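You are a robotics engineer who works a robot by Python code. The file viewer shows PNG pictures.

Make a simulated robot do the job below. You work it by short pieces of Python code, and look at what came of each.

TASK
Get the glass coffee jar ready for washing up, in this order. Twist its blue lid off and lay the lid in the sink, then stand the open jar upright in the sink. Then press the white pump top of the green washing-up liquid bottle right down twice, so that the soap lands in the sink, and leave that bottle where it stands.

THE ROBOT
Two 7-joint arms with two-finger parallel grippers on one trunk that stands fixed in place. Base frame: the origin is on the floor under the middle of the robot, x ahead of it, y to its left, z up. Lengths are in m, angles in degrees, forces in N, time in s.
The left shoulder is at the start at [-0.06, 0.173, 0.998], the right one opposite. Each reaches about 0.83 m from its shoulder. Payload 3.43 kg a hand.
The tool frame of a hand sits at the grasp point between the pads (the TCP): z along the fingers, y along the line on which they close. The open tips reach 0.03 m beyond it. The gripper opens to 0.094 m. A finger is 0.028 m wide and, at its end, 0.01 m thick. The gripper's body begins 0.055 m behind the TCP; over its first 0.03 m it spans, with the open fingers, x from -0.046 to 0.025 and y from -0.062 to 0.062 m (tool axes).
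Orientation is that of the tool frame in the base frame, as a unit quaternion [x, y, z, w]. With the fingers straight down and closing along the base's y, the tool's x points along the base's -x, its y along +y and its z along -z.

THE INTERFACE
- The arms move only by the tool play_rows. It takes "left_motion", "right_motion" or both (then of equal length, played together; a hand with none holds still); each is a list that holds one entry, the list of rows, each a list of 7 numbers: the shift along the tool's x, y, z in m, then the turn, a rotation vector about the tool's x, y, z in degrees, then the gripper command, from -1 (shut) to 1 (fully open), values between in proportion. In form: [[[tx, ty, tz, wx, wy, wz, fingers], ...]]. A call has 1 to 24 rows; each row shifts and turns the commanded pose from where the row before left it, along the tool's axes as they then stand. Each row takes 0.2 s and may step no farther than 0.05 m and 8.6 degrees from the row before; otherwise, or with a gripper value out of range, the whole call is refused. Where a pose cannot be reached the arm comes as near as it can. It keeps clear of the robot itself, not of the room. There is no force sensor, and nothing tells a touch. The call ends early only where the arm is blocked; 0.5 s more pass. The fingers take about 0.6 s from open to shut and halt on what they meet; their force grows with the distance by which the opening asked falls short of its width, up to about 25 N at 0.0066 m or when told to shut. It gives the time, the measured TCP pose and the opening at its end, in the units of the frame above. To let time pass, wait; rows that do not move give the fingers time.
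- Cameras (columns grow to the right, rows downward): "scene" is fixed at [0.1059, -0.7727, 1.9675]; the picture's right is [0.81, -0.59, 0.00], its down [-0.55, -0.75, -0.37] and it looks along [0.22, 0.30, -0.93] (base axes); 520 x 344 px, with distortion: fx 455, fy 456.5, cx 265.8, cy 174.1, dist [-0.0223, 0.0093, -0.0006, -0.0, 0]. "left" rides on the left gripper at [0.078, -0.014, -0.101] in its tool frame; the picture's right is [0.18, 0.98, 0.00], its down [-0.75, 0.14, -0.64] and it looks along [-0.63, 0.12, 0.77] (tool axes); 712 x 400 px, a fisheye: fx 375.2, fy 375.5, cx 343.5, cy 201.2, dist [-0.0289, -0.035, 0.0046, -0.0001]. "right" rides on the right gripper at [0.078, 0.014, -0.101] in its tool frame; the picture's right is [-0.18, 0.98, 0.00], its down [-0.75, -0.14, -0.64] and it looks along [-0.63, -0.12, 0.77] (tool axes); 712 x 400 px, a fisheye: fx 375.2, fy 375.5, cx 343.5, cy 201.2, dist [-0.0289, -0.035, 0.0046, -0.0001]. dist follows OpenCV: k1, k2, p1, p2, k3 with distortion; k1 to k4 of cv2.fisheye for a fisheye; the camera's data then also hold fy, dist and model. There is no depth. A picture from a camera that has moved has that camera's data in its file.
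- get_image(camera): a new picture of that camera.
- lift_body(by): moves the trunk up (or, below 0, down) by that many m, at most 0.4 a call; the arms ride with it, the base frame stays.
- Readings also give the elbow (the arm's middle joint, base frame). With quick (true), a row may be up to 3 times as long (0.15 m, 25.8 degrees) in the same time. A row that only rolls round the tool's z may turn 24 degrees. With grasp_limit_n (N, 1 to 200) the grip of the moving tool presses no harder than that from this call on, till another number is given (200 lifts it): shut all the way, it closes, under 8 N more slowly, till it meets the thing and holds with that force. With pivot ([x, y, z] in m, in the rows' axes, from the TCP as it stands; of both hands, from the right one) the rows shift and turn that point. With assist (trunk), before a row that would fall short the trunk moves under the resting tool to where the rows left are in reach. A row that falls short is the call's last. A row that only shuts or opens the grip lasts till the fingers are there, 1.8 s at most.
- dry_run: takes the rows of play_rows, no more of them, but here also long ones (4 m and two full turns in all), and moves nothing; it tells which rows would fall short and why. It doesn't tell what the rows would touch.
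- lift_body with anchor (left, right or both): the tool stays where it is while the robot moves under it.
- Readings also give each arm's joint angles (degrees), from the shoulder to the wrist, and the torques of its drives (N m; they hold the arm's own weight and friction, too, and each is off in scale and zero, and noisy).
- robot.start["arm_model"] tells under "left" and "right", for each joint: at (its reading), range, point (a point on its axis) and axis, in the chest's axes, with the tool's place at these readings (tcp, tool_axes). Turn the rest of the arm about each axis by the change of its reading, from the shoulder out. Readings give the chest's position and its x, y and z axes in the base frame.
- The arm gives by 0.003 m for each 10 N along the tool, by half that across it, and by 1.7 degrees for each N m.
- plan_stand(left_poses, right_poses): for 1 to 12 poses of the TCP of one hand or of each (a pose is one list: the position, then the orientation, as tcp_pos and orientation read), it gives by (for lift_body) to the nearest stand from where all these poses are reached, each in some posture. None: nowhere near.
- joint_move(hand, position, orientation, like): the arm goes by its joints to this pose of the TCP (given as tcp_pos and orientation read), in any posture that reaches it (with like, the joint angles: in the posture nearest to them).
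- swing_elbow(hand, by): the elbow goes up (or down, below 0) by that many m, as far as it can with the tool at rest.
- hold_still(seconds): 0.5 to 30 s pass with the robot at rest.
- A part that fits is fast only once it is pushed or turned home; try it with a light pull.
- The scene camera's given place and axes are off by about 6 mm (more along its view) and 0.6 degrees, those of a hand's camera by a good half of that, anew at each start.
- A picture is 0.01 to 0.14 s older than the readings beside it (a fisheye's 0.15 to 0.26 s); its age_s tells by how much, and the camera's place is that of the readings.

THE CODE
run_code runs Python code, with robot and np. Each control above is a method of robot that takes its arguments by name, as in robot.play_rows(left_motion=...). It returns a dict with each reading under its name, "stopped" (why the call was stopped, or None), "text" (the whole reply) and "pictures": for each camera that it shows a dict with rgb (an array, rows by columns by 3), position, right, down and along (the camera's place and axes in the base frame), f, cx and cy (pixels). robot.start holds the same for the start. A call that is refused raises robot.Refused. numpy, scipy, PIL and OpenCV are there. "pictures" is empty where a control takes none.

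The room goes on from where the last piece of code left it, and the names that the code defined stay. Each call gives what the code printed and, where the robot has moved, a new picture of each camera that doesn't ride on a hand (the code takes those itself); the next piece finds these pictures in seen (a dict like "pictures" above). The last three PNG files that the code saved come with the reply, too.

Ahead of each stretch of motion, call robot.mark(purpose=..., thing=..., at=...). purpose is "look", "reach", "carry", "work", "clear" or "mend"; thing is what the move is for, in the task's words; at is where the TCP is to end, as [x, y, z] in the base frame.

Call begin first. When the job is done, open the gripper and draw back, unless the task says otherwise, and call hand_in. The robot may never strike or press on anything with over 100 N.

Request:
begin()

```text
The code runs in /workdir/runs/start0.
t: 0.0
left_tcp_pos: [0.2957, -0.0325, 1.184]
left_orientation: [-0.001, 1.0, 0.0, -0.001]
left_finger_gap: 0.0937
left_joint angles: [-49.4, 23.0, 0.1, 62.4, -20.0, 103.6, 44.8]
left_joint torques: [-3.75, -6.15, 1.87, -5.41, 0.1, -0.01, 0.02]
left_elbow: [0.0861, 0.1578, 1.2851]
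right_tcp_pos: [0.2119, -0.2945, 1.2463]
right_orientation: [0.0, 1.0, 0.0, 0.001]
right_finger_gap: 0.0939
right_joint angles: [12.9, -13.0, 18.4, 72.3, -17.8, 112.0, -4.1]
right_joint torques: [-1.29, -6.58, 2.51, -4.1, -0.13, 0.04, 0.06]
right_elbow: [-0.0477, -0.2654, 1.3077]
trunk travel left (down, up): [-0.275, 0.06]
chest position: [-0.0898, -0.0005, 1.0019]
chest axes: [[0.9891, 0.0004, -0.1472], [-0.0004, 1.0, 0.0], [0.1472, 0.0001, 0.9891]]
at 0 s; pictures: scene
```

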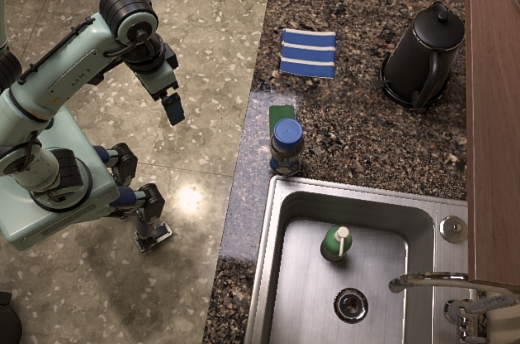

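```python
import cv2, json
from PIL import Image
print(robot.start.keys())
print({k:v for k,v in robot.start.items() if k not in ('pictures',)})
P={}
for c in ['scene','left','right']:
    r=robot.get_image(camera=c)
    p=r['pictures'][c]; P[c]=p
    print(c,{k:v for k,v in p.items() if k!='rgb'})
    im=Image.fromarray(p['rgb'])
    s=3 if c=='scene' else 2
    im.resize((im.width*s,im.height*s),Image.LANCZOS).save(f'{c}0.png')
```

```text
dict_keys(['stopped', 'text', 't', 'left_tcp_pos', 'left_orientation', 'left_finger_gap', 'left_joint angles', 'left_joint torques', 'left_elbow', 'right_tcp_pos', 'right_orientation', 'right_finger_gap', 'right_joint angles', 'right_joint torques', 'right_elbow', 'trunk travel left (down, up)', 'chest position', 'chest axes', 'pictures', 'arm_model'])
{'stopped': None, 'text': 't: 0.0\nleft_tcp_pos: [0.2957, -0.0325, 1.184]\nleft_orientation: [-0.001, 1.0, 0.0, -0.001]\nleft_finger_gap: 0.0937\nleft_joint angles: [-49.4, 23.0, 0.1, 62.4, -20.0, 103.6, 44.8]\nleft_joint torques: [-3.75, -6.15, 1.87, -5.41, 0.1, -0.01, 0.02]\nleft_elbow: [0.0861, 0.1578, 1.2851]\nright_tcp_pos: [0.2119, -0.2945, 1.2463]\nright_orientation: [0.0, 1.0, 0.0, 0.001]\nright_finger_gap: 0.0939\nright_joint angles: [12.9, -13.0, 18.4, 72.3, -17.8, 112.0, -4.1]\nright_joint torques: [-1.29, -6.58, 2.51, -4.1, -0.13, 0.04, 0.06]\nright_elbow: [-0.0477, -0.2654, 1.3077]\ntrunk travel left (down, up): [-0.275, 0.06]\nchest position: [-0.0898, -0.0005, 1.0019]\nchest axes: [[0.9891, 0.0004, -0.1472], [-0.0004, 1.0, 0.0], [0.1472, 0.0001, 0.9891]]', 't': 0.0, 'left_tcp_pos': [0.2957, -0.0325, 1.184], 'left_orientation': [-0.001, 1.0, 0.0, -0.001], 'left_finger_gap': 0.0937, 'left_joint angles': [-49.4, 23.0, 0.1, 62.4, -20.0, 103.6, 44.8], 'left_joint torques': [-3.75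, -6.15, 1.87, -5.41, 0.1, -0.01, 0.02], 'left_elbow': [0.0861, 0.1578, 1.2851], 'right_tcp_pos': [0.2119, -0.2945, 1.2463], 'right_orientation': [0.0, 1.0, 0.0, 0.001], 'right_finger_gap': 0.0939, 'right_joint angles': [12.9, -13.0, 18.4, 72.3, -17.8, 112.0, -4.1], 'right_joint torques': [-1.29, -6.58, 2.51, -4.1, -0.13, 0.04, 0.06], 'right_elbow': [-0.0477, -0.2654, 1.3077], 'trunk travel left (down, up)': [-0.275, 0.06], 'chest position': [-0.0898, -0.0005, 1.0019], 'chest axes': [[0.9891, 0.0004, -0.1472], [-0.0004, 1.0, 0.0], [0.1472, 0.0001, 0.9891]], 'arm_model': {'left': {'at': [-49.44, 22.99, 0.1, 62.44, -20.0, 103.64, 44.84], 'range': [[-129.0, 129.0], [-84.0, 118.0], [-147.0, 147.0], [2.0, 147.0], [-164.0, 164.0], [-115.0, 115.0], [-172.0, 172.0]], 'point': [[0.03, 0.1192, -0.1485], [0.03, 0.1734, 0.0], [0.0546, 0.177, 0.0935], [0.1331, 0.1572, 0.3071], [0.1929, 0.1062, 0.3715], [0.3238, -0.0324, 0.4392], [0.3341, -0.0325, 0.37]], 'axis': [[0.0, 0.3429, 0.9394], [0.7597, 0.6108, -0.223], [-0.254, -0.0369, -0.9665], [0.7607, 0.6095, -0.2232], [-0.6471, 0.685, -0.3348], [0.6974, 0.7093, 0.1033], [-0.1469, 0.0003, 0.9892]], 'slides': [False, False, False, False, False, False, False], 'tcp': [0.354, -0.0325, 0.2364], 'tool_axes': [[-0.9892, -0.0002, -0.1469], [-0.0001, 1.0, -0.0003], [0.1469, -0.0003, -0.9892]]}, 'right': {'at': [12.92, -12.95, 18.36, 72.31, -17.85, 111.99, -4.15], 'range': [[-129.0, 129.0], [-84.0, 118.0], [-147.0, 147.0], [2.0, 147.0], [-164.0, 164.0], [-115.0, 115.0], [-172.0, 172.0]], 'point': [[0.03, -0.1192, -0.1485], [0.03, -0.1734, 0.0], [0.0089, -0.2012, 0.0902], [-0.0059, -0.2653, 0.309], [0.0581, -0.2816, 0.3863], [0.232, -0.2952, 0.4888], [0.2423, -0.2952, 0.4195]], 'axis': [[0.0, 0.3429, -0.9394], [0.2236, 0.9156, 0.3342], [-0.2184, -0.2871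, 0.9327], [-0.0869, 0.9577, 0.2744], [0.8596, -0.0671, 0.5065], [0.0716, 0.9974, 0.0107], [0.1473, 0.0001, -0.9891]], 'slides': [False, False, False, False, False, False, False], 'tcp': [0.2622, -0.2952, 0.286], 'tool_axes': [[-0.9891, 0.0, -0.1473], [0.0, 1.0, 0.0001], [0.1473, 0.0001, -0.9891]]}}}
scene {'position': array([ 0.1059, -0.7727,  1.9675]), 'right': array([ 0.805 , -0.5933,  0.    ]), 'down': array([-0.5507, -0.7473, -0.3719]), 'along': array([ 0.2206,  0.2994, -0.9283]), 'f': 455.0, 'cx': 265.8, 'cy': 174.1, 'fy': 456.5, 'dist': array([-0.0223,  0.0093, -0.0006, -0.    ,  0.    ]), 'model': 'radial', 'age_s': 0.021}
left {'position': array([ 0.2186, -0.0458,  1.2845]), 'right': array([-1.843e-01,  9.829e-01,  8.000e-04]), 'down': array([0.7537, 0.1407, 0.6419]), 'along': array([ 0.6308,  0.1189, -0.7667]), 'f': 375.2, 'cx': 343.5, 'cy': 201.2, 'fy': 375.5, 'dist': array([-0.0289, -0.035 ,  0.0046, -0.0001]), 'model': 'fisheye', 'age_s': 0.214}
right {'position': array([ 0.134 , -0.2807,  1.3457]), 'right': array([0.1842, 0.9829, 0.    ]), 'down': array([ 0.7531, -0.1412,  0.6425]), 'along': array([ 0.6316, -0.1183, -0.7662]), 'f': 375.2, 'cx': 343.5, 'cy': 201.2, 'fy': 375.5, 'dist': array([-0.0289, -0.035 ,  0.0046, -0.0001]), 'model': 'fisheye', 'age_s': 0.2}
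at 0 s; pictures: scene0.png, left0.png, right0.png
```

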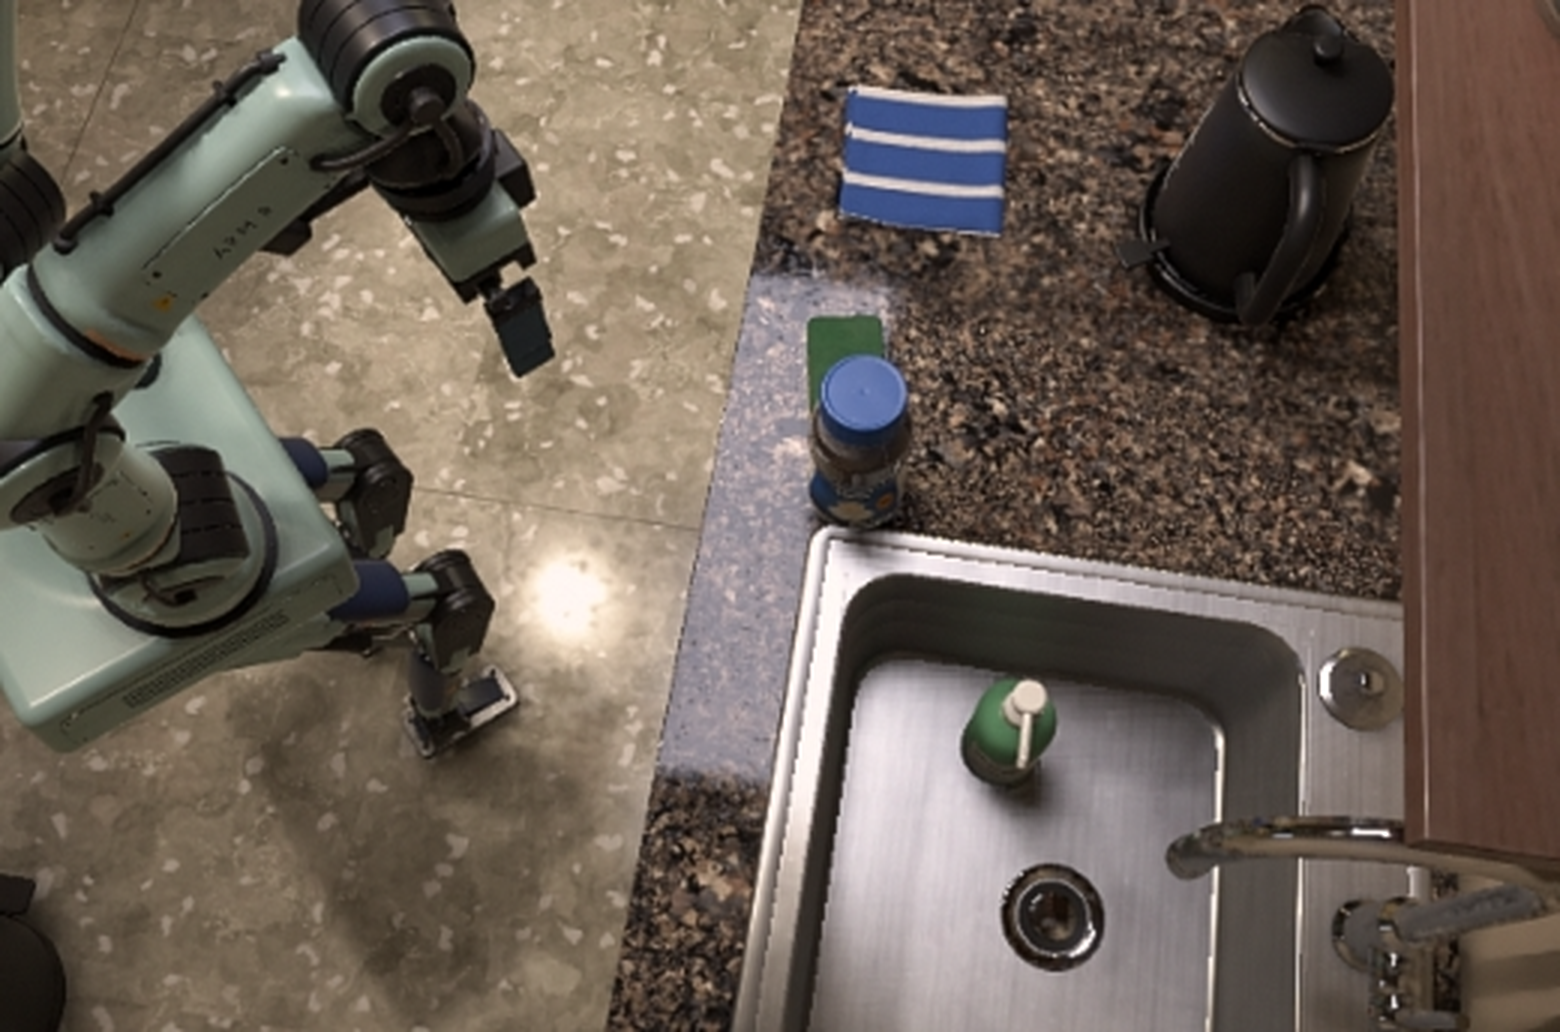

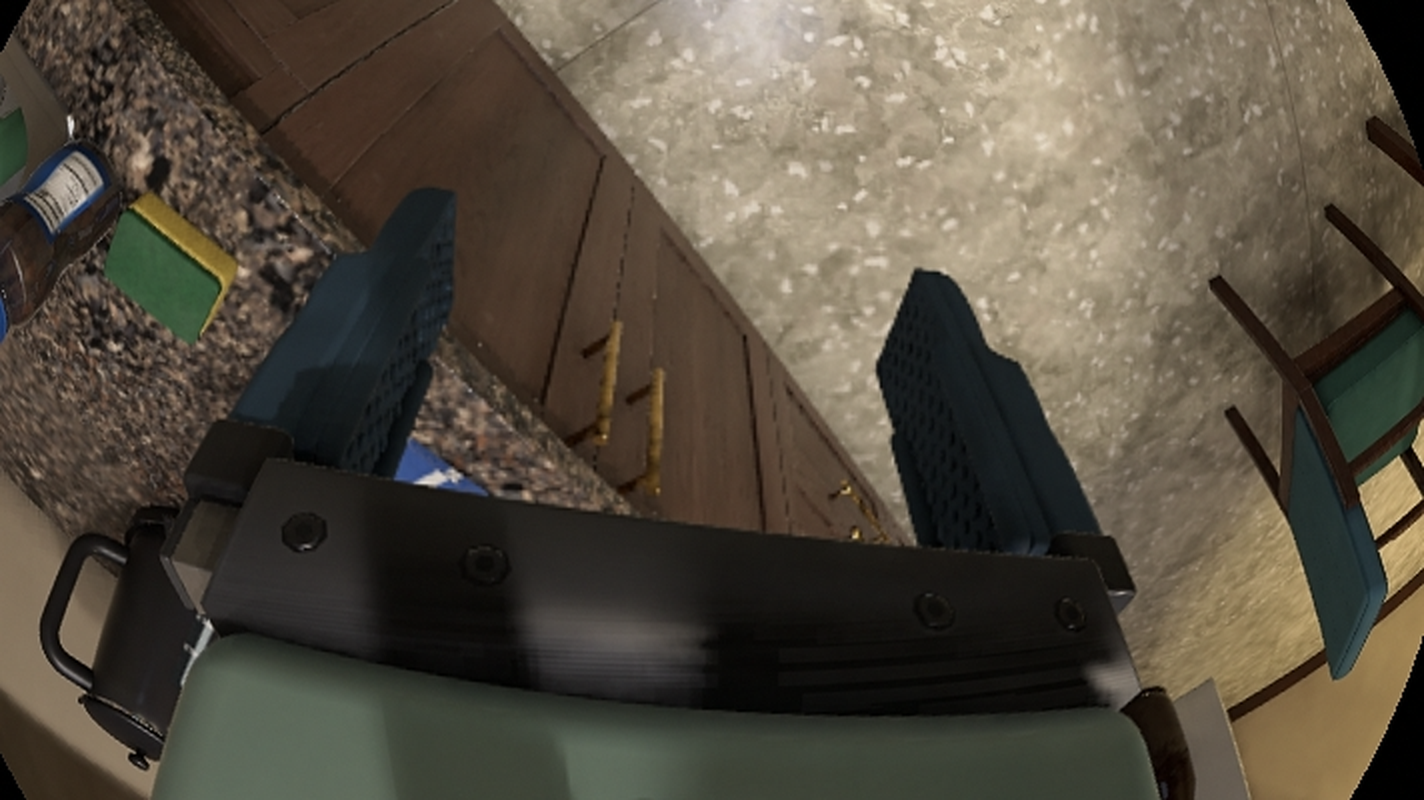

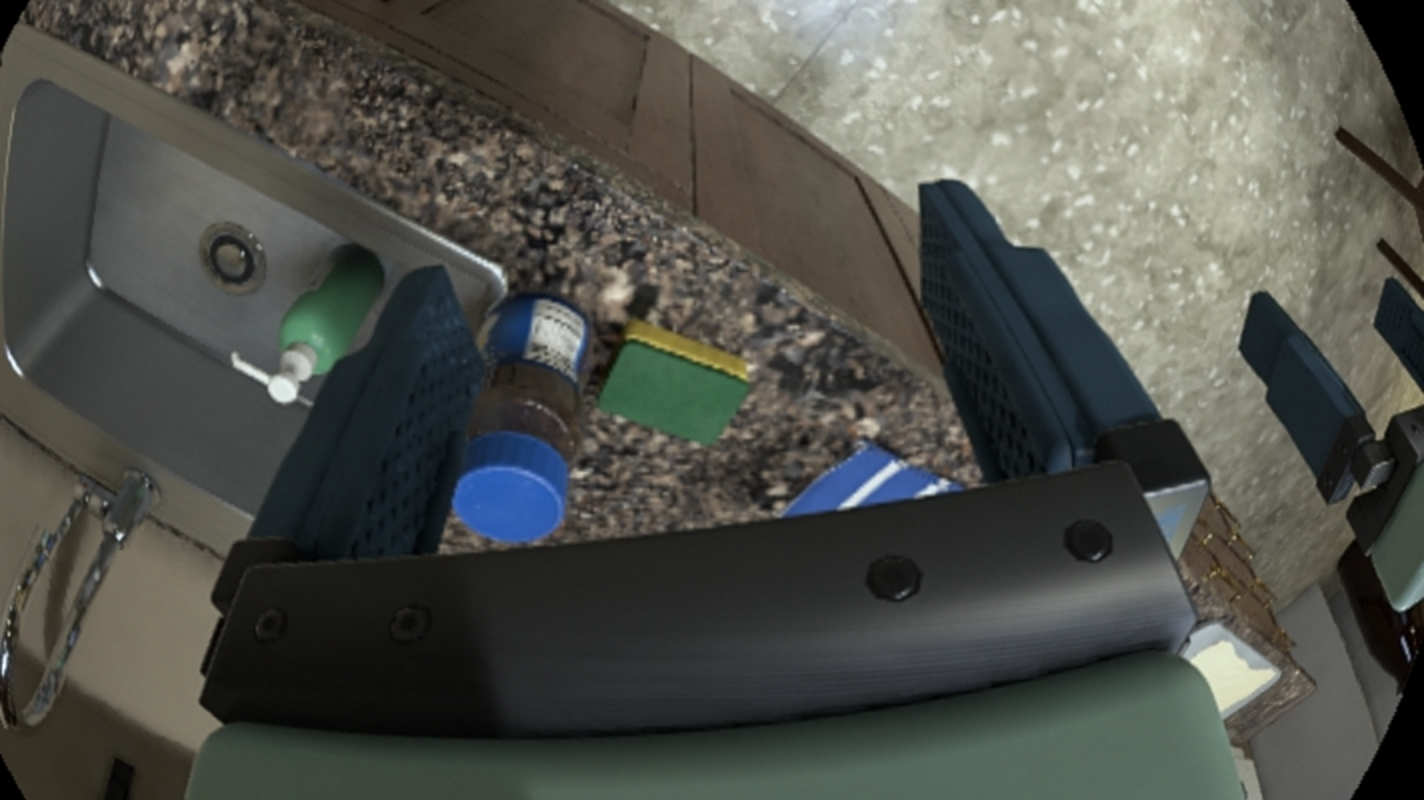

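```python
from scipy.spatial.transform import Rotation as Rot, Slerp
np.set_printoptions(precision=4,suppress=True,linewidth=160)
def Kof(p): return np.array([[p['f'],0,p['cx']],[0,p.get('fy',p['f']),p['cy']],[0,0,1.]])
def Rc(p): return np.array([p['right'],p['down'],p['along']]).T
def ray(p,u,v):
    pt=np.array([[[u,v]]],float)
    if p['model']=='fisheye': n=cv2.fisheye.undistortPoints(pt,Kof(p),np.array(p['dist'],float))[0,0]
    else: n=cv2.undistortPoints(pt,Kof(p),np.array(p['dist'],float))[0,0]
    d=Rc(p)@np.array([n[0],n[1],1.]); return np.array(p['position']),d/np.linalg.norm(d)
def proj(p,X):
    X=np.atleast_2d(np.array(X,float)); c=(X-p['position'])@Rc(p)
    if p['model']=='fisheye':
        r=np.hypot(c[:,0],c[:,1])+1e-12; th=np.arctan2(r,c[:,2]); k=p['dist']
        td=th*(1+k[0]*th**2+k[1]*th**4+k[2]*th**6+k[3]*th**8)
        return np.stack([p['cx']+p['f']*td*c[:,0]/r,p['cy']+p['fy']*td*c[:,1]/r],1)
    return cv2.projectPoints(c,np.zeros(3),np.zeros(3),Kof(p),np.array(p['dist'],float))[0][:,0]
def onz(p,u,v,z):
    o,d=ray(p,u,v); return o+d*(z-o[2])/d[2]
def tri(obs):
    A=np.zeros((3,3));b=np.zeros(3);L=[]
    for p,u,v in obs:
        o,d=ray(p,u,v);M=np.eye(3)-np.outer(d,d);A+=M;b+=M@o;L.append((o,M))
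    X=np.linalg.solve(A,b); return X,[round(float(np.linalg.norm(M@(X-o))),4) for o,M in L]
def crop(p,x0,y0,x1,y1,s,name,pts=None,gain=1.0,grid=10):
    im=np.clip(p['rgb'][y0:y1,x0:x1].astype(float)*gain,0,255).astype(np.uint8)
    im=cv2.resize(im,None,fx=s,fy=s,interpolation=cv2.INTER_CUBIC)
    if grid:
        for x in range((x0//grid+1)*grid,x1,grid):
            X=int((x-x0+.5)*s);cv2.line(im,(X,0),(X,8),(255,255,0),1)
            if x%(2*grid)==0: cv2.putText(im,str(x),(X-12,20),0,.4,(255,255,0),1)
        for y in range((y0//grid+1)*grid,y1,grid):
            Y=int((y-y0+.5)*s);cv2.line(im,(0,Y),(8,Y),(255,255,0),1)
            if y%(2*grid)==0: cv2.putText(im,str(y),(10,Y+4),0,.4,(255,255,0),1)
    if pts is not None:
        for u,v in pts:
            cv2.circle(im,(int((u-x0+.5)*s),int((v-y0+.5)*s)),1,(255,0,0),-1)
    Image.fromarray(im).save(name)
P0=dict(P)
crop(P['scene'],250,90,390,280,7,'a.png',gain=1.3)
crop(P['right'],80,90,400,290,5,'b.png',gain=1.4)
crop(P['left'],0,20,160,200,6,'c.png',gain=1.4)
```

```text
at 0 s; pictures: a.png, b.png, c.png
```

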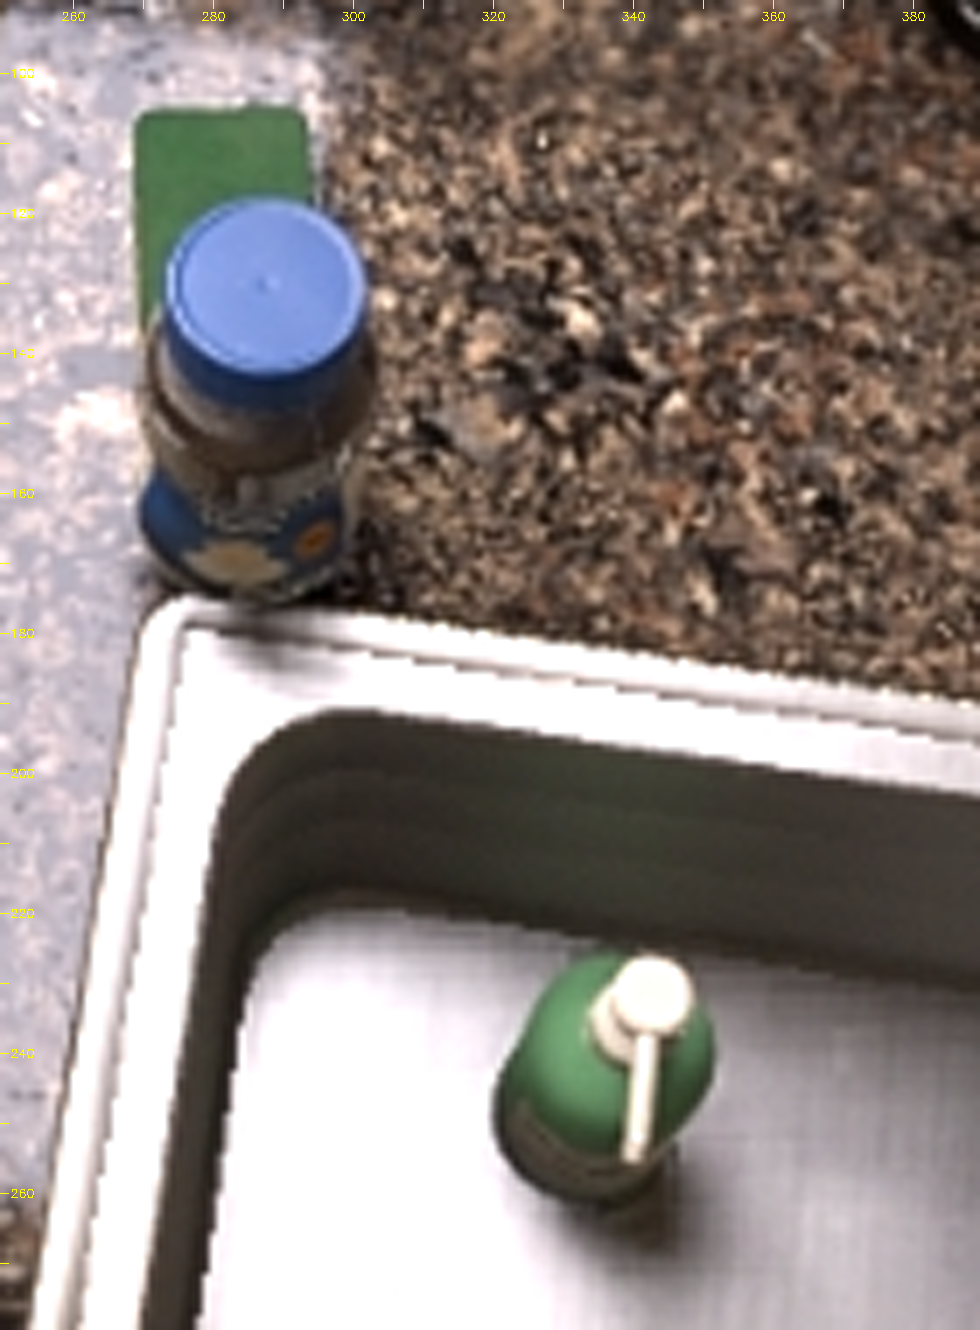

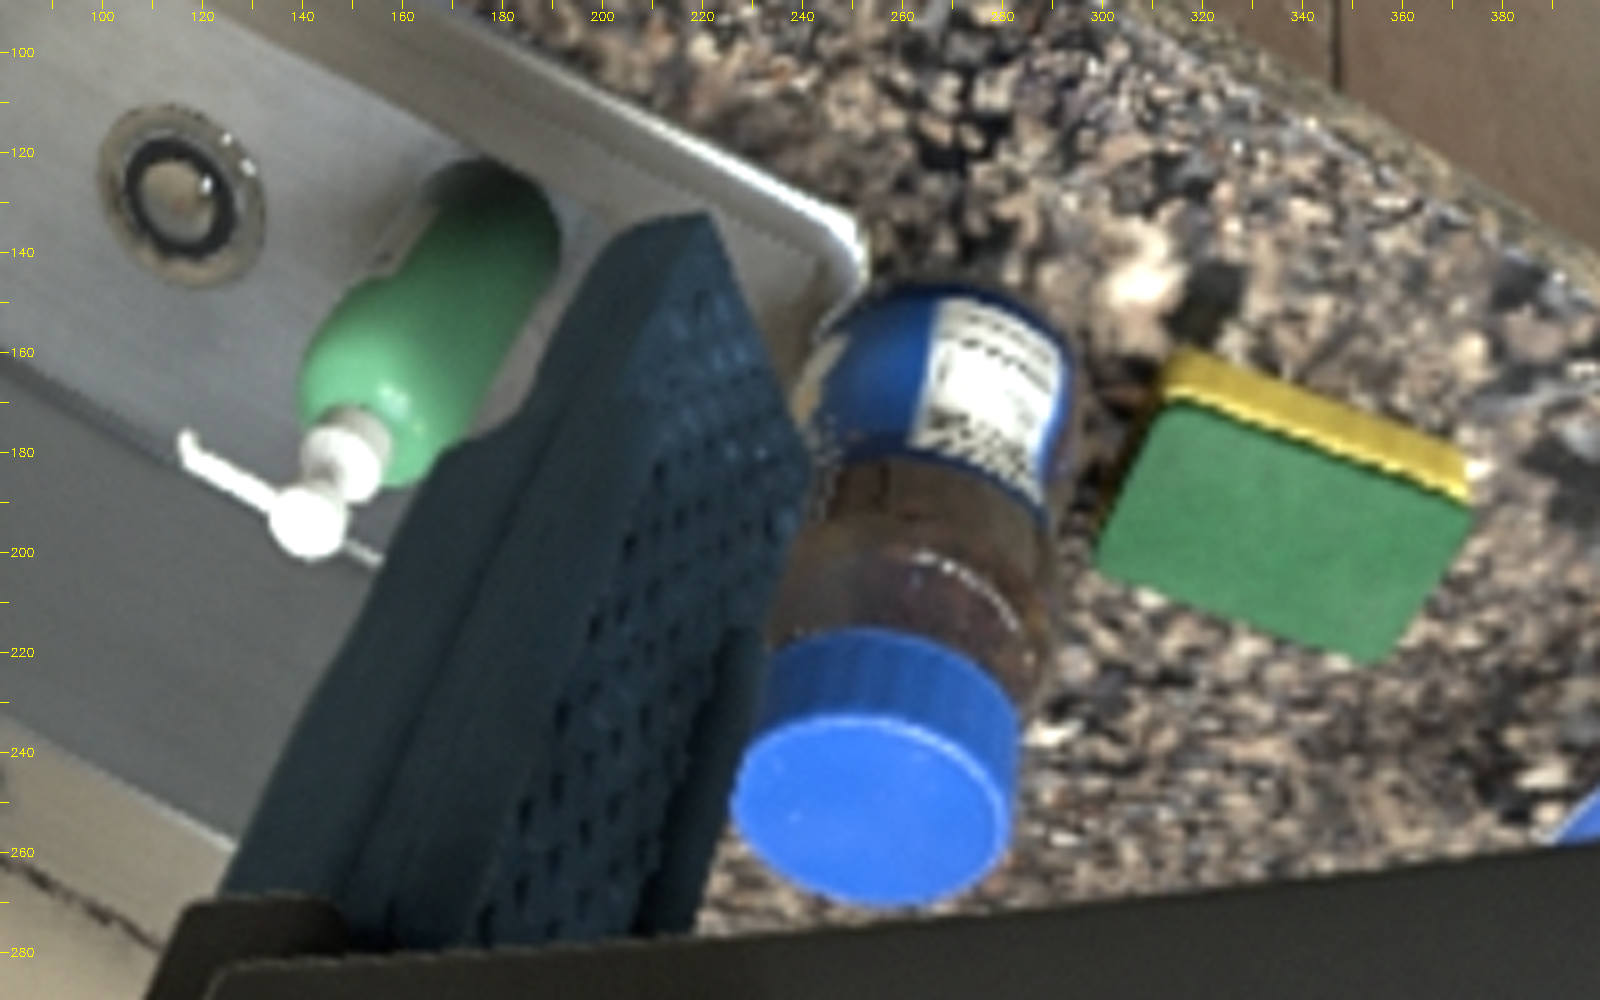

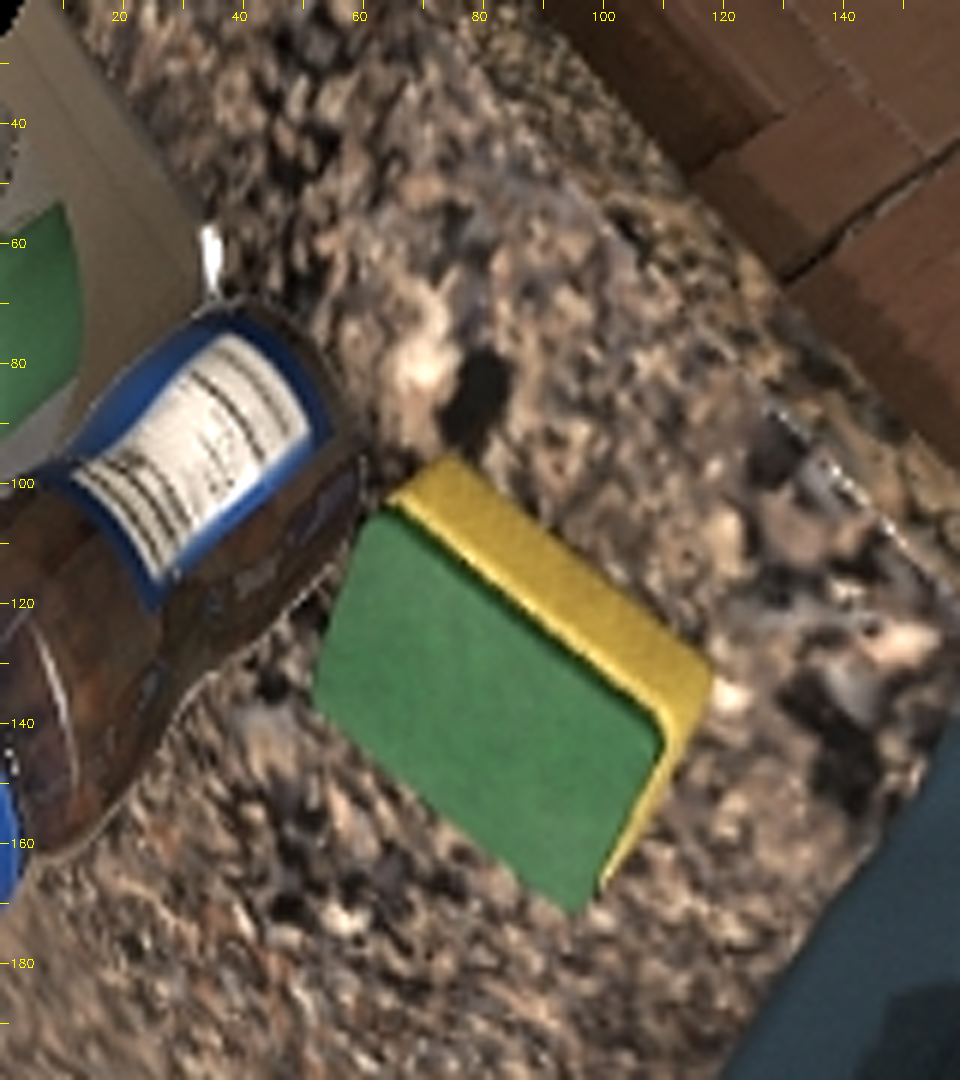

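```python
S,L,R=P0['scene'],P0['left'],P0['right']
print('lid top',tri([(S,287.3,130.3),(R,253.8,251.7)]))
print('pump top',tri([(S,342.7,231.7),(R,141,194)]))
print('nozzle end',tri([(S,340,254.5),(R,117,180)]))
print('drain',tri([(S,350.7,305.5),(R,115.8,128.5)]))
print('sponge c1',tri([(S,269,105.5),(R,374.5,191.5),(L,111,141)]))
print('sponge c2',tri([(S,293,105.3),(R,355,222.5),(L,96,172.5)]))
print('sponge c3',tri([(R,298,202),(L,51.5,137)]))
print('sponge c4',tri([(R,313,170),(L,63,103.5)]))
print('sponge c1 RL',tri([(R,374.5,191.5),(L,111,141)]))
print('sponge c2 RL',tri([(R,355,222.5),(L,96,172.5)]))
print('dark spot',tri([(R,321.5,149),(L,79,86)]))
print('sink corner',tri([(S,273,176),(R,251,136),(L,34.5,61)]))
```

```text
lid top (array([ 0.4145, -0.4318,  1.0744]), [0.0034, 0.0034])
pump top (array([ 0.4082, -0.6625,  0.9276]), [0.004, 0.004])
nozzle end (array([ 0.3718, -0.699 ,  0.9238]), [0.0018, 0.0018])
drain (array([ 0.3528, -0.8058,  0.7423]), [0.0041, 0.0041])
sponge c1 (array([ 0.466 , -0.2952,  0.9357]), [0.0062, 0.004, 0.0027])
sponge c2 (array([ 0.5174, -0.3318,  0.9378]), [0.0046, 0.0037, 0.0013])
sponge c3 (array([ 0.4657, -0.4098,  0.9332]), [0.0018, 0.0018])
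sponge c4 (array([ 0.4153, -0.3756,  0.9297]), [0.0004, 0.0004])
sponge c1 RL (array([ 0.4666, -0.2983,  0.9304]), [0.0002, 0.0002])
sponge c2 RL (array([ 0.5198, -0.3352,  0.9323]), [0.0004, 0.0004])
dark spot (array([ 0.4017, -0.362 ,  0.9031]), [0.0012, 0.0012])
sink corner (array([ 0.3617, -0.4491,  0.9095]), [0.0072, 0.0053, 0.0021])
at 0 s; pictures: none, as the robot has not moved
```

```python
from scipy.optimize import least_squares
def adj(p,d):
    q=dict(p);M=Rot.from_rotvec(d[3:]).as_matrix()@Rc(p)
    q['position']=np.array(p['position'])+d[:3];q['right'],q['down'],q['along']=M.T;return q
obs=[ [('S',287.3,130.3),('R',253.8,251.7)],[('S',342.7,231.7),('R',141,194)],[('S',340,254.5),('R',117,180)],[('S',350.7,305.5),('R',115.8,128.5)],
[('S',269,105.5),('R',374.5,191.5),('L',111,141)],[('S',293,105.3),('R',355,222.5),('L',96,172.5)],[('R',298,202),('L',51.5,137)],[('R',313,170),('L',63,103.5)],[('R',321.5,149),('L',79,86)]]
C0={'S':S,'L':L,'R':R}
X0=np.array([tri([(C0[c],u,v) for c,u,v in o])[0] for o in obs])
def res(x):
    C={c:adj(C0[c],x[6*i:6*i+6]) for i,c in enumerate('SLR')}
    X=x[18:].reshape(-1,3);r=[]
    for o,Xi in zip(obs,X):
        for c,u,v in o: r+=list((proj(C[c],Xi)[0]-[u,v])/0.8)
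    for i,s in enumerate([1,.55,.55]):
        r+=list(x[6*i:6*i+3]/(0.004*s))+list(x[6*i+3:6*i+6]/(np.radians(.4)*s))
    return np.array(r)
so=least_squares(res,np.r_[np.zeros(18),X0.ravel()])
print(so.x[:18].reshape(3,6),so.cost);print(so.x[18:].reshape(-1,3))
S1,L1,R1=[adj(C0[c],so.x[6*i:6*i+6]) for i,c in enumerate('SLR')]
def top(p,z,xr,yr,name,res=0.001,gain=1.3,marks=[]):
    xs=np.arange(xr[1],xr[0],-res);ys=np.arange(yr[1],yr[0],-res)
    XX,YY=np.meshgrid(xs,ys,indexing='ij')
    uv=proj(p,np.stack([XX.ravel(),YY.ravel(),np.full(XX.size,z)],1)).astype(np.float32)
    im=cv2.remap(p['rgb'],uv[:,0].reshape(XX.shape),uv[:,1].reshape(XX.shape),cv2.INTER_CUBIC)
    im=np.clip(im*gain,0,255).astype(np.uint8)
    for x in np.arange(np.ceil(xr[0]*10)/10,xr[1],.1):
        r=int((xr[1]-x)/res);cv2.line(im,(0,r),(im.shape[1],r),(255,255,0),1);cv2.putText(im,f'x{x:.1f}',(2,r-3),0,.45,(255,255,0),1)
    for y in np.arange(np.ceil(yr[0]*10)/10,yr[1],.1):
        c=int((yr[1]-y)/res);cv2.line(im,(c,0),(c,im.shape[0]),(255,255,0),1);cv2.putText(im,f'y{y:.1f}',(c+2,12),0,.45,(255,255,0),1)
    for x,y,rr in marks: cv2.circle(im,(int((yr[1]-y)/res),int((xr[1]-x)/res)),int(rr/res),(255,0,0),1)
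    Image.fromarray(im).save(name)
top(S1,0.905,(0,1.0),(-1.15,0.05),'a.png')
top(S1,0.745,(0,1.0),(-1.15,0.05),'b.png')
top(R1,0.905,(0,1.0),(-1.15,0.05),'c.png')
```

```text
[[ 0.     -0.0008 -0.0006 -0.0051  0.0033  0.0005]
 [-0.0002  0.      0.0001  0.0009  0.     -0.0014]
 [ 0.0002  0.0002  0.0001 -0.0001 -0.001   0.001 ]] 4.011885542478889
[[ 0.4149 -0.4344  1.071 ]
 [ 0.4088 -0.6672  0.9225]
 [ 0.3727 -0.7038  0.919 ]
 [ 0.3534 -0.8124  0.7344]
 [ 0.4661 -0.2976  0.9314]
 [ 0.5181 -0.3342  0.9341]
 [ 0.465  -0.4089  0.9343]
 [ 0.4148 -0.3748  0.9307]
 [ 0.4012 -0.3612  0.9041]]
at 0 s; pictures: a.png, b.png, c.png
```

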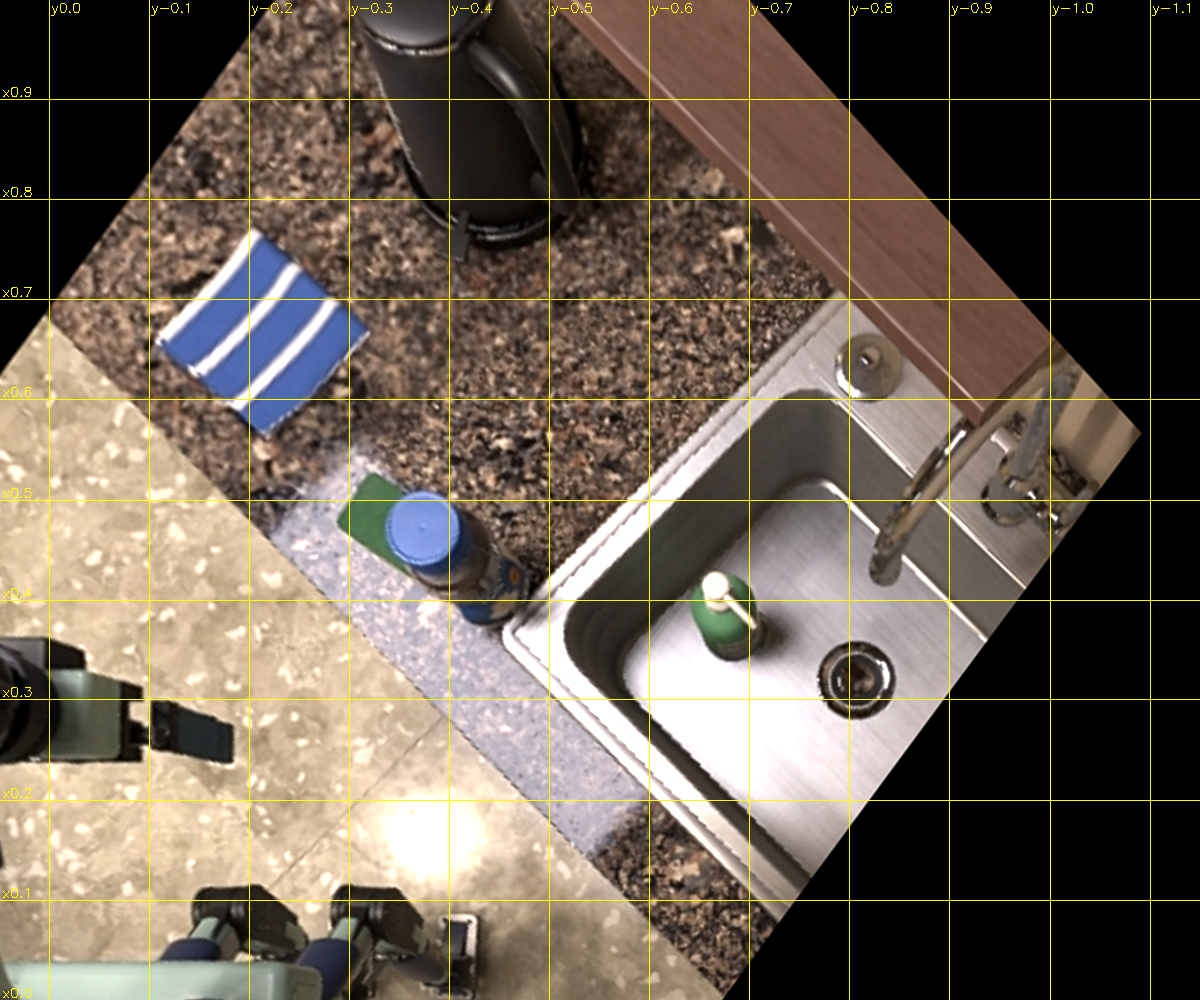

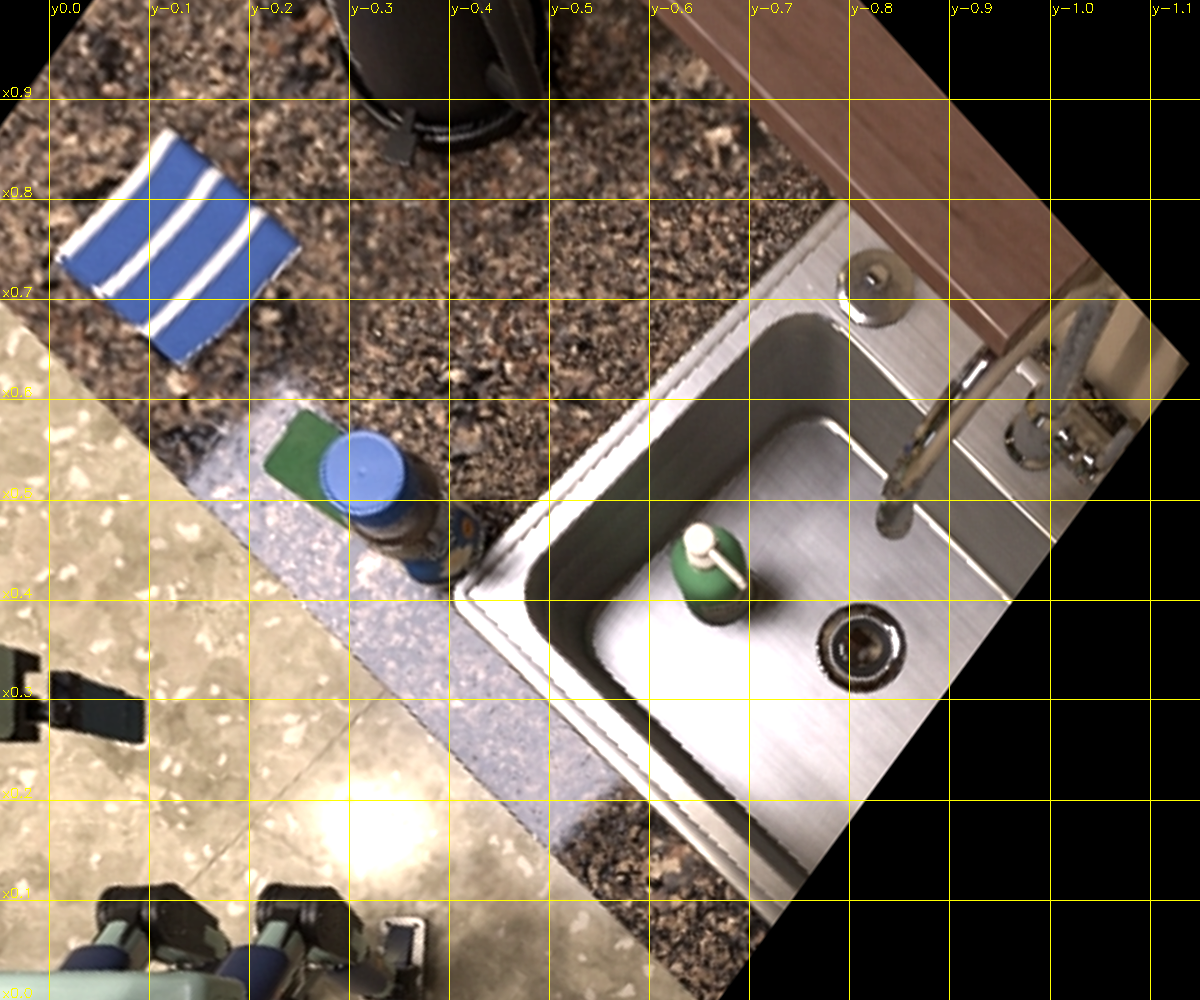

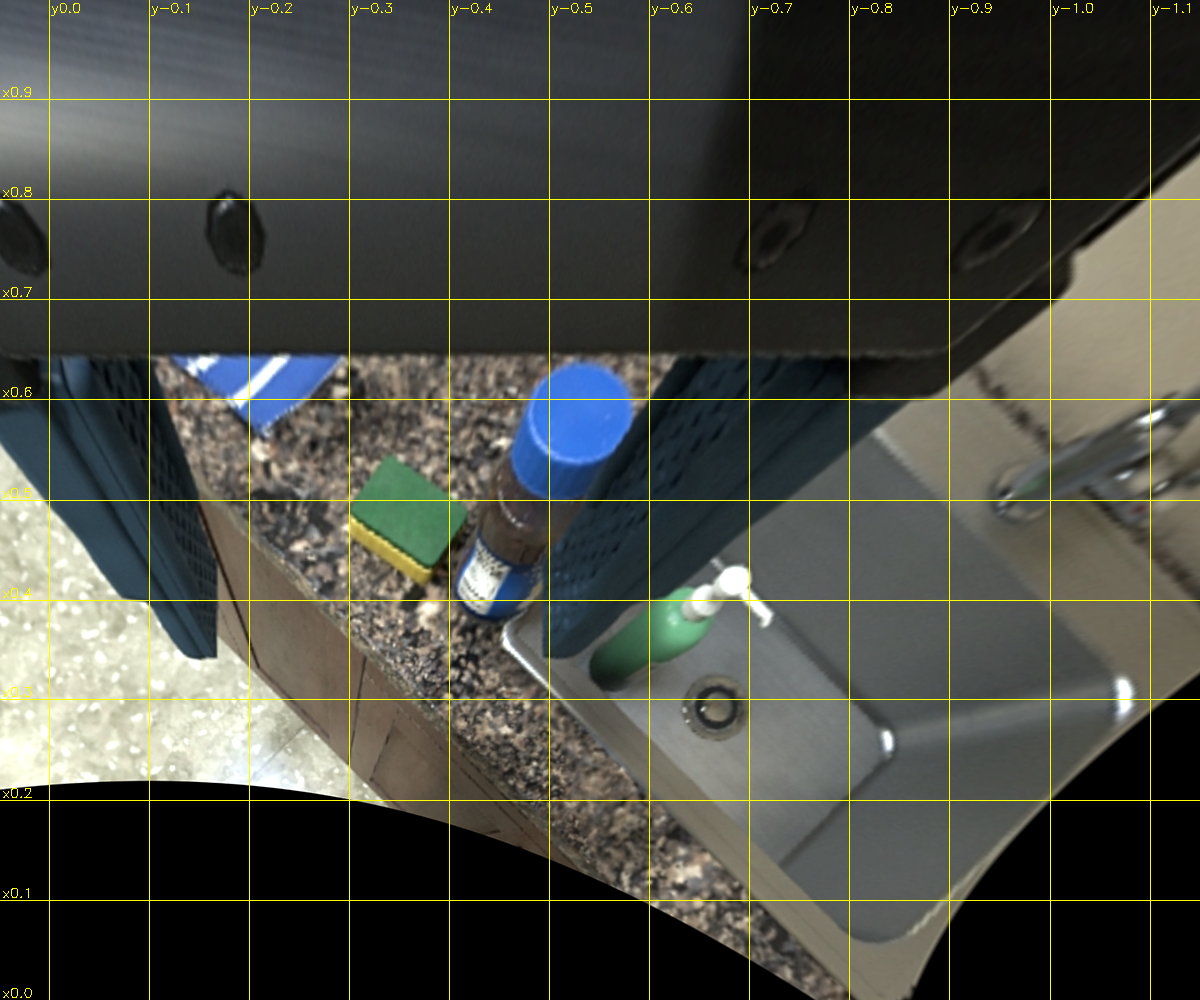

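```python
def sil(p,u,v,c):
    o,d=ray(p,u,v); t=((np.array(c[:2])-o[:2])@d[:2])/(d[:2]@d[:2]); X=o+t*d
    return round(float(np.linalg.norm(X[:2]-c[:2])),4),round(float(X[2]),4)
J=np.array([0.4149,-0.4344])
print('L right sil',[sil(L1,u,v,J) for u,v in [(59,92),(60,100),(56,113),(46,123),(35,132),(29,139),(24,149),(17,158)]])
print('R right sil',[sil(R1,u,v,J) for u,v in [(294,163),(295,175),(292,190),(290,200),(290,215),(289,225),(284,238),(282,252)]])
print('R left sil',[sil(R1,u,v,J) for u,v in [(226,249),(232,226),(240,166)]])
print('S sil',[sil(S1,u,v,J) for u,v in [(273,130),(302,130),(270,145),(303.5,144),(271,155),(300,155),(269.5,163),(299.5,165)]])
def circ(c,r,z,n=40): 
    t=np.linspace(0,2*np.pi,n,endpoint=False);return np.stack([c[0]+r*np.cos(t),c[1]+r*np.sin(t),np.full(n,z)],1)
W=np.vstack([circ(J,.031,1.071),circ(J,.031,1.045),circ(J,.033,.903)])
crop(R1,210,130,320,285,7,'a.png',proj(R1,W),gain=1.5)
crop(S1,255,105,320,185,12,'b.png',proj(S1,W),gain=1.5)
ea=np.array([1,-1,0])/2**.5; eb=np.array([1,1,0])/2**.5; ez=np.array([0,0,1.])
def ab(X): return np.array([X@ea,X@eb,X[2]])
def W3(a,b,z): return a*ea+b*eb+z*ez
print('counter edge',[ab(onz(S1,u/3,v/3,.903)) for u,v in [(800,5),(745,300),(690,600),(612,1000)]])
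print('rim front',[ab(onz(S1,u,v,.908)) for u,v in [(280,210),(273,255),(264,330)]])
print('rim left',[ab(onz(S1,u,v,.908)) for u,v in [(305,191),(350,197),(400,205)]])
print('rim back',[ab(onz(S1,u,v,.908)) for u,v in [(434,230),(434,300)]])
print('floor front',[ab(onz(S1,u,v,.74)) for u,v in [(284,235),(279,275),(272,335)]])
print('floor left',[ab(onz(S1,u,v,.74)) for u,v in [(305,219.5),(360,226),(390,231)]])
print('floor back',[ab(onz(S1,u,v,.74)) for u,v in [(406,250),(404,330)]])
print('floor corner R',ab(onz(R1,47,140,.74)),ab(onz(R1,54,60,.74)), 'rim corner',ab(onz(R1,5,178,.908)),ab(onz(R1,18,42,.908)))
print('spout',tri([(S1,394,286),(R1,8,358)]))
```

```text
L right sil [(0.0108, 0.8777), (0.0224, 0.8844), (0.034, 0.9061), (0.0344, 0.9335), (0.0321, 0.9601), (0.0329, 0.9762), (0.0376, 0.9934), (0.0386, 1.012)]
R right sil [(0.0274, 0.8886), (0.032, 0.918), (0.0314, 0.9523), (0.031, 0.9734), (0.0341, 1.0021), (0.0348, 1.02), (0.0313, 1.0425), (0.0315, 1.0646)]
R left sil [(0.0307, 1.0795), (0.0316, 1.0436), (0.0467, 0.9338)]
S sil [(0.0317, 1.0693), (0.0316, 1.0822), (0.0376, 0.9924), (0.0402, 1.016), (0.0346, 0.934), (0.0366, 0.9514), (0.0379, 0.8835), (0.0397, 0.8902)]
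counter edge [array([0.4797, 0.4828, 0.903 ]), array([0.4809, 0.1456, 0.903 ]), array([ 0.4825, -0.1387,  0.903 ]), array([ 0.4807, -0.4524,  0.903 ])]
rim front [array([ 0.6077, -0.1471,  0.908 ]), array([ 0.6067, -0.2579,  0.908 ]), array([ 0.6111, -0.4256,  0.908 ])]
rim left [array([ 0.6619, -0.0896,  0.908 ]), array([ 0.773 , -0.0885,  0.908 ]), array([ 0.8956, -0.0907,  0.908 ])]
rim back [array([ 0.9792, -0.1412,  0.908 ]), array([ 0.9823, -0.3049,  0.908 ])]
floor front [array([ 0.6263, -0.1647,  0.74  ]), array([ 0.6279, -0.2746,  0.74  ]), array([ 0.6315, -0.4271,  0.74  ])]
floor left [array([ 0.6782, -0.1123,  0.74  ]), array([ 0.8316, -0.108 ,  0.74  ]), array([ 0.915 , -0.1098,  0.74  ])]
floor back [array([ 0.9611, -0.1564,  0.74  ]), array([ 0.9646, -0.365 ,  0.74  ])]
floor corner R [ 0.9613 -0.5219  0.74  ] [ 0.7378 -0.5383  0.74  ] rim corner [ 0.9624 -0.5464  0.908 ] [ 0.6174 -0.5263  0.908 ]
spout (array([ 0.354 , -0.7994,  1.2601]), [0.0354, 0.0354])
at 0 s; pictures: a.png, b.png
```

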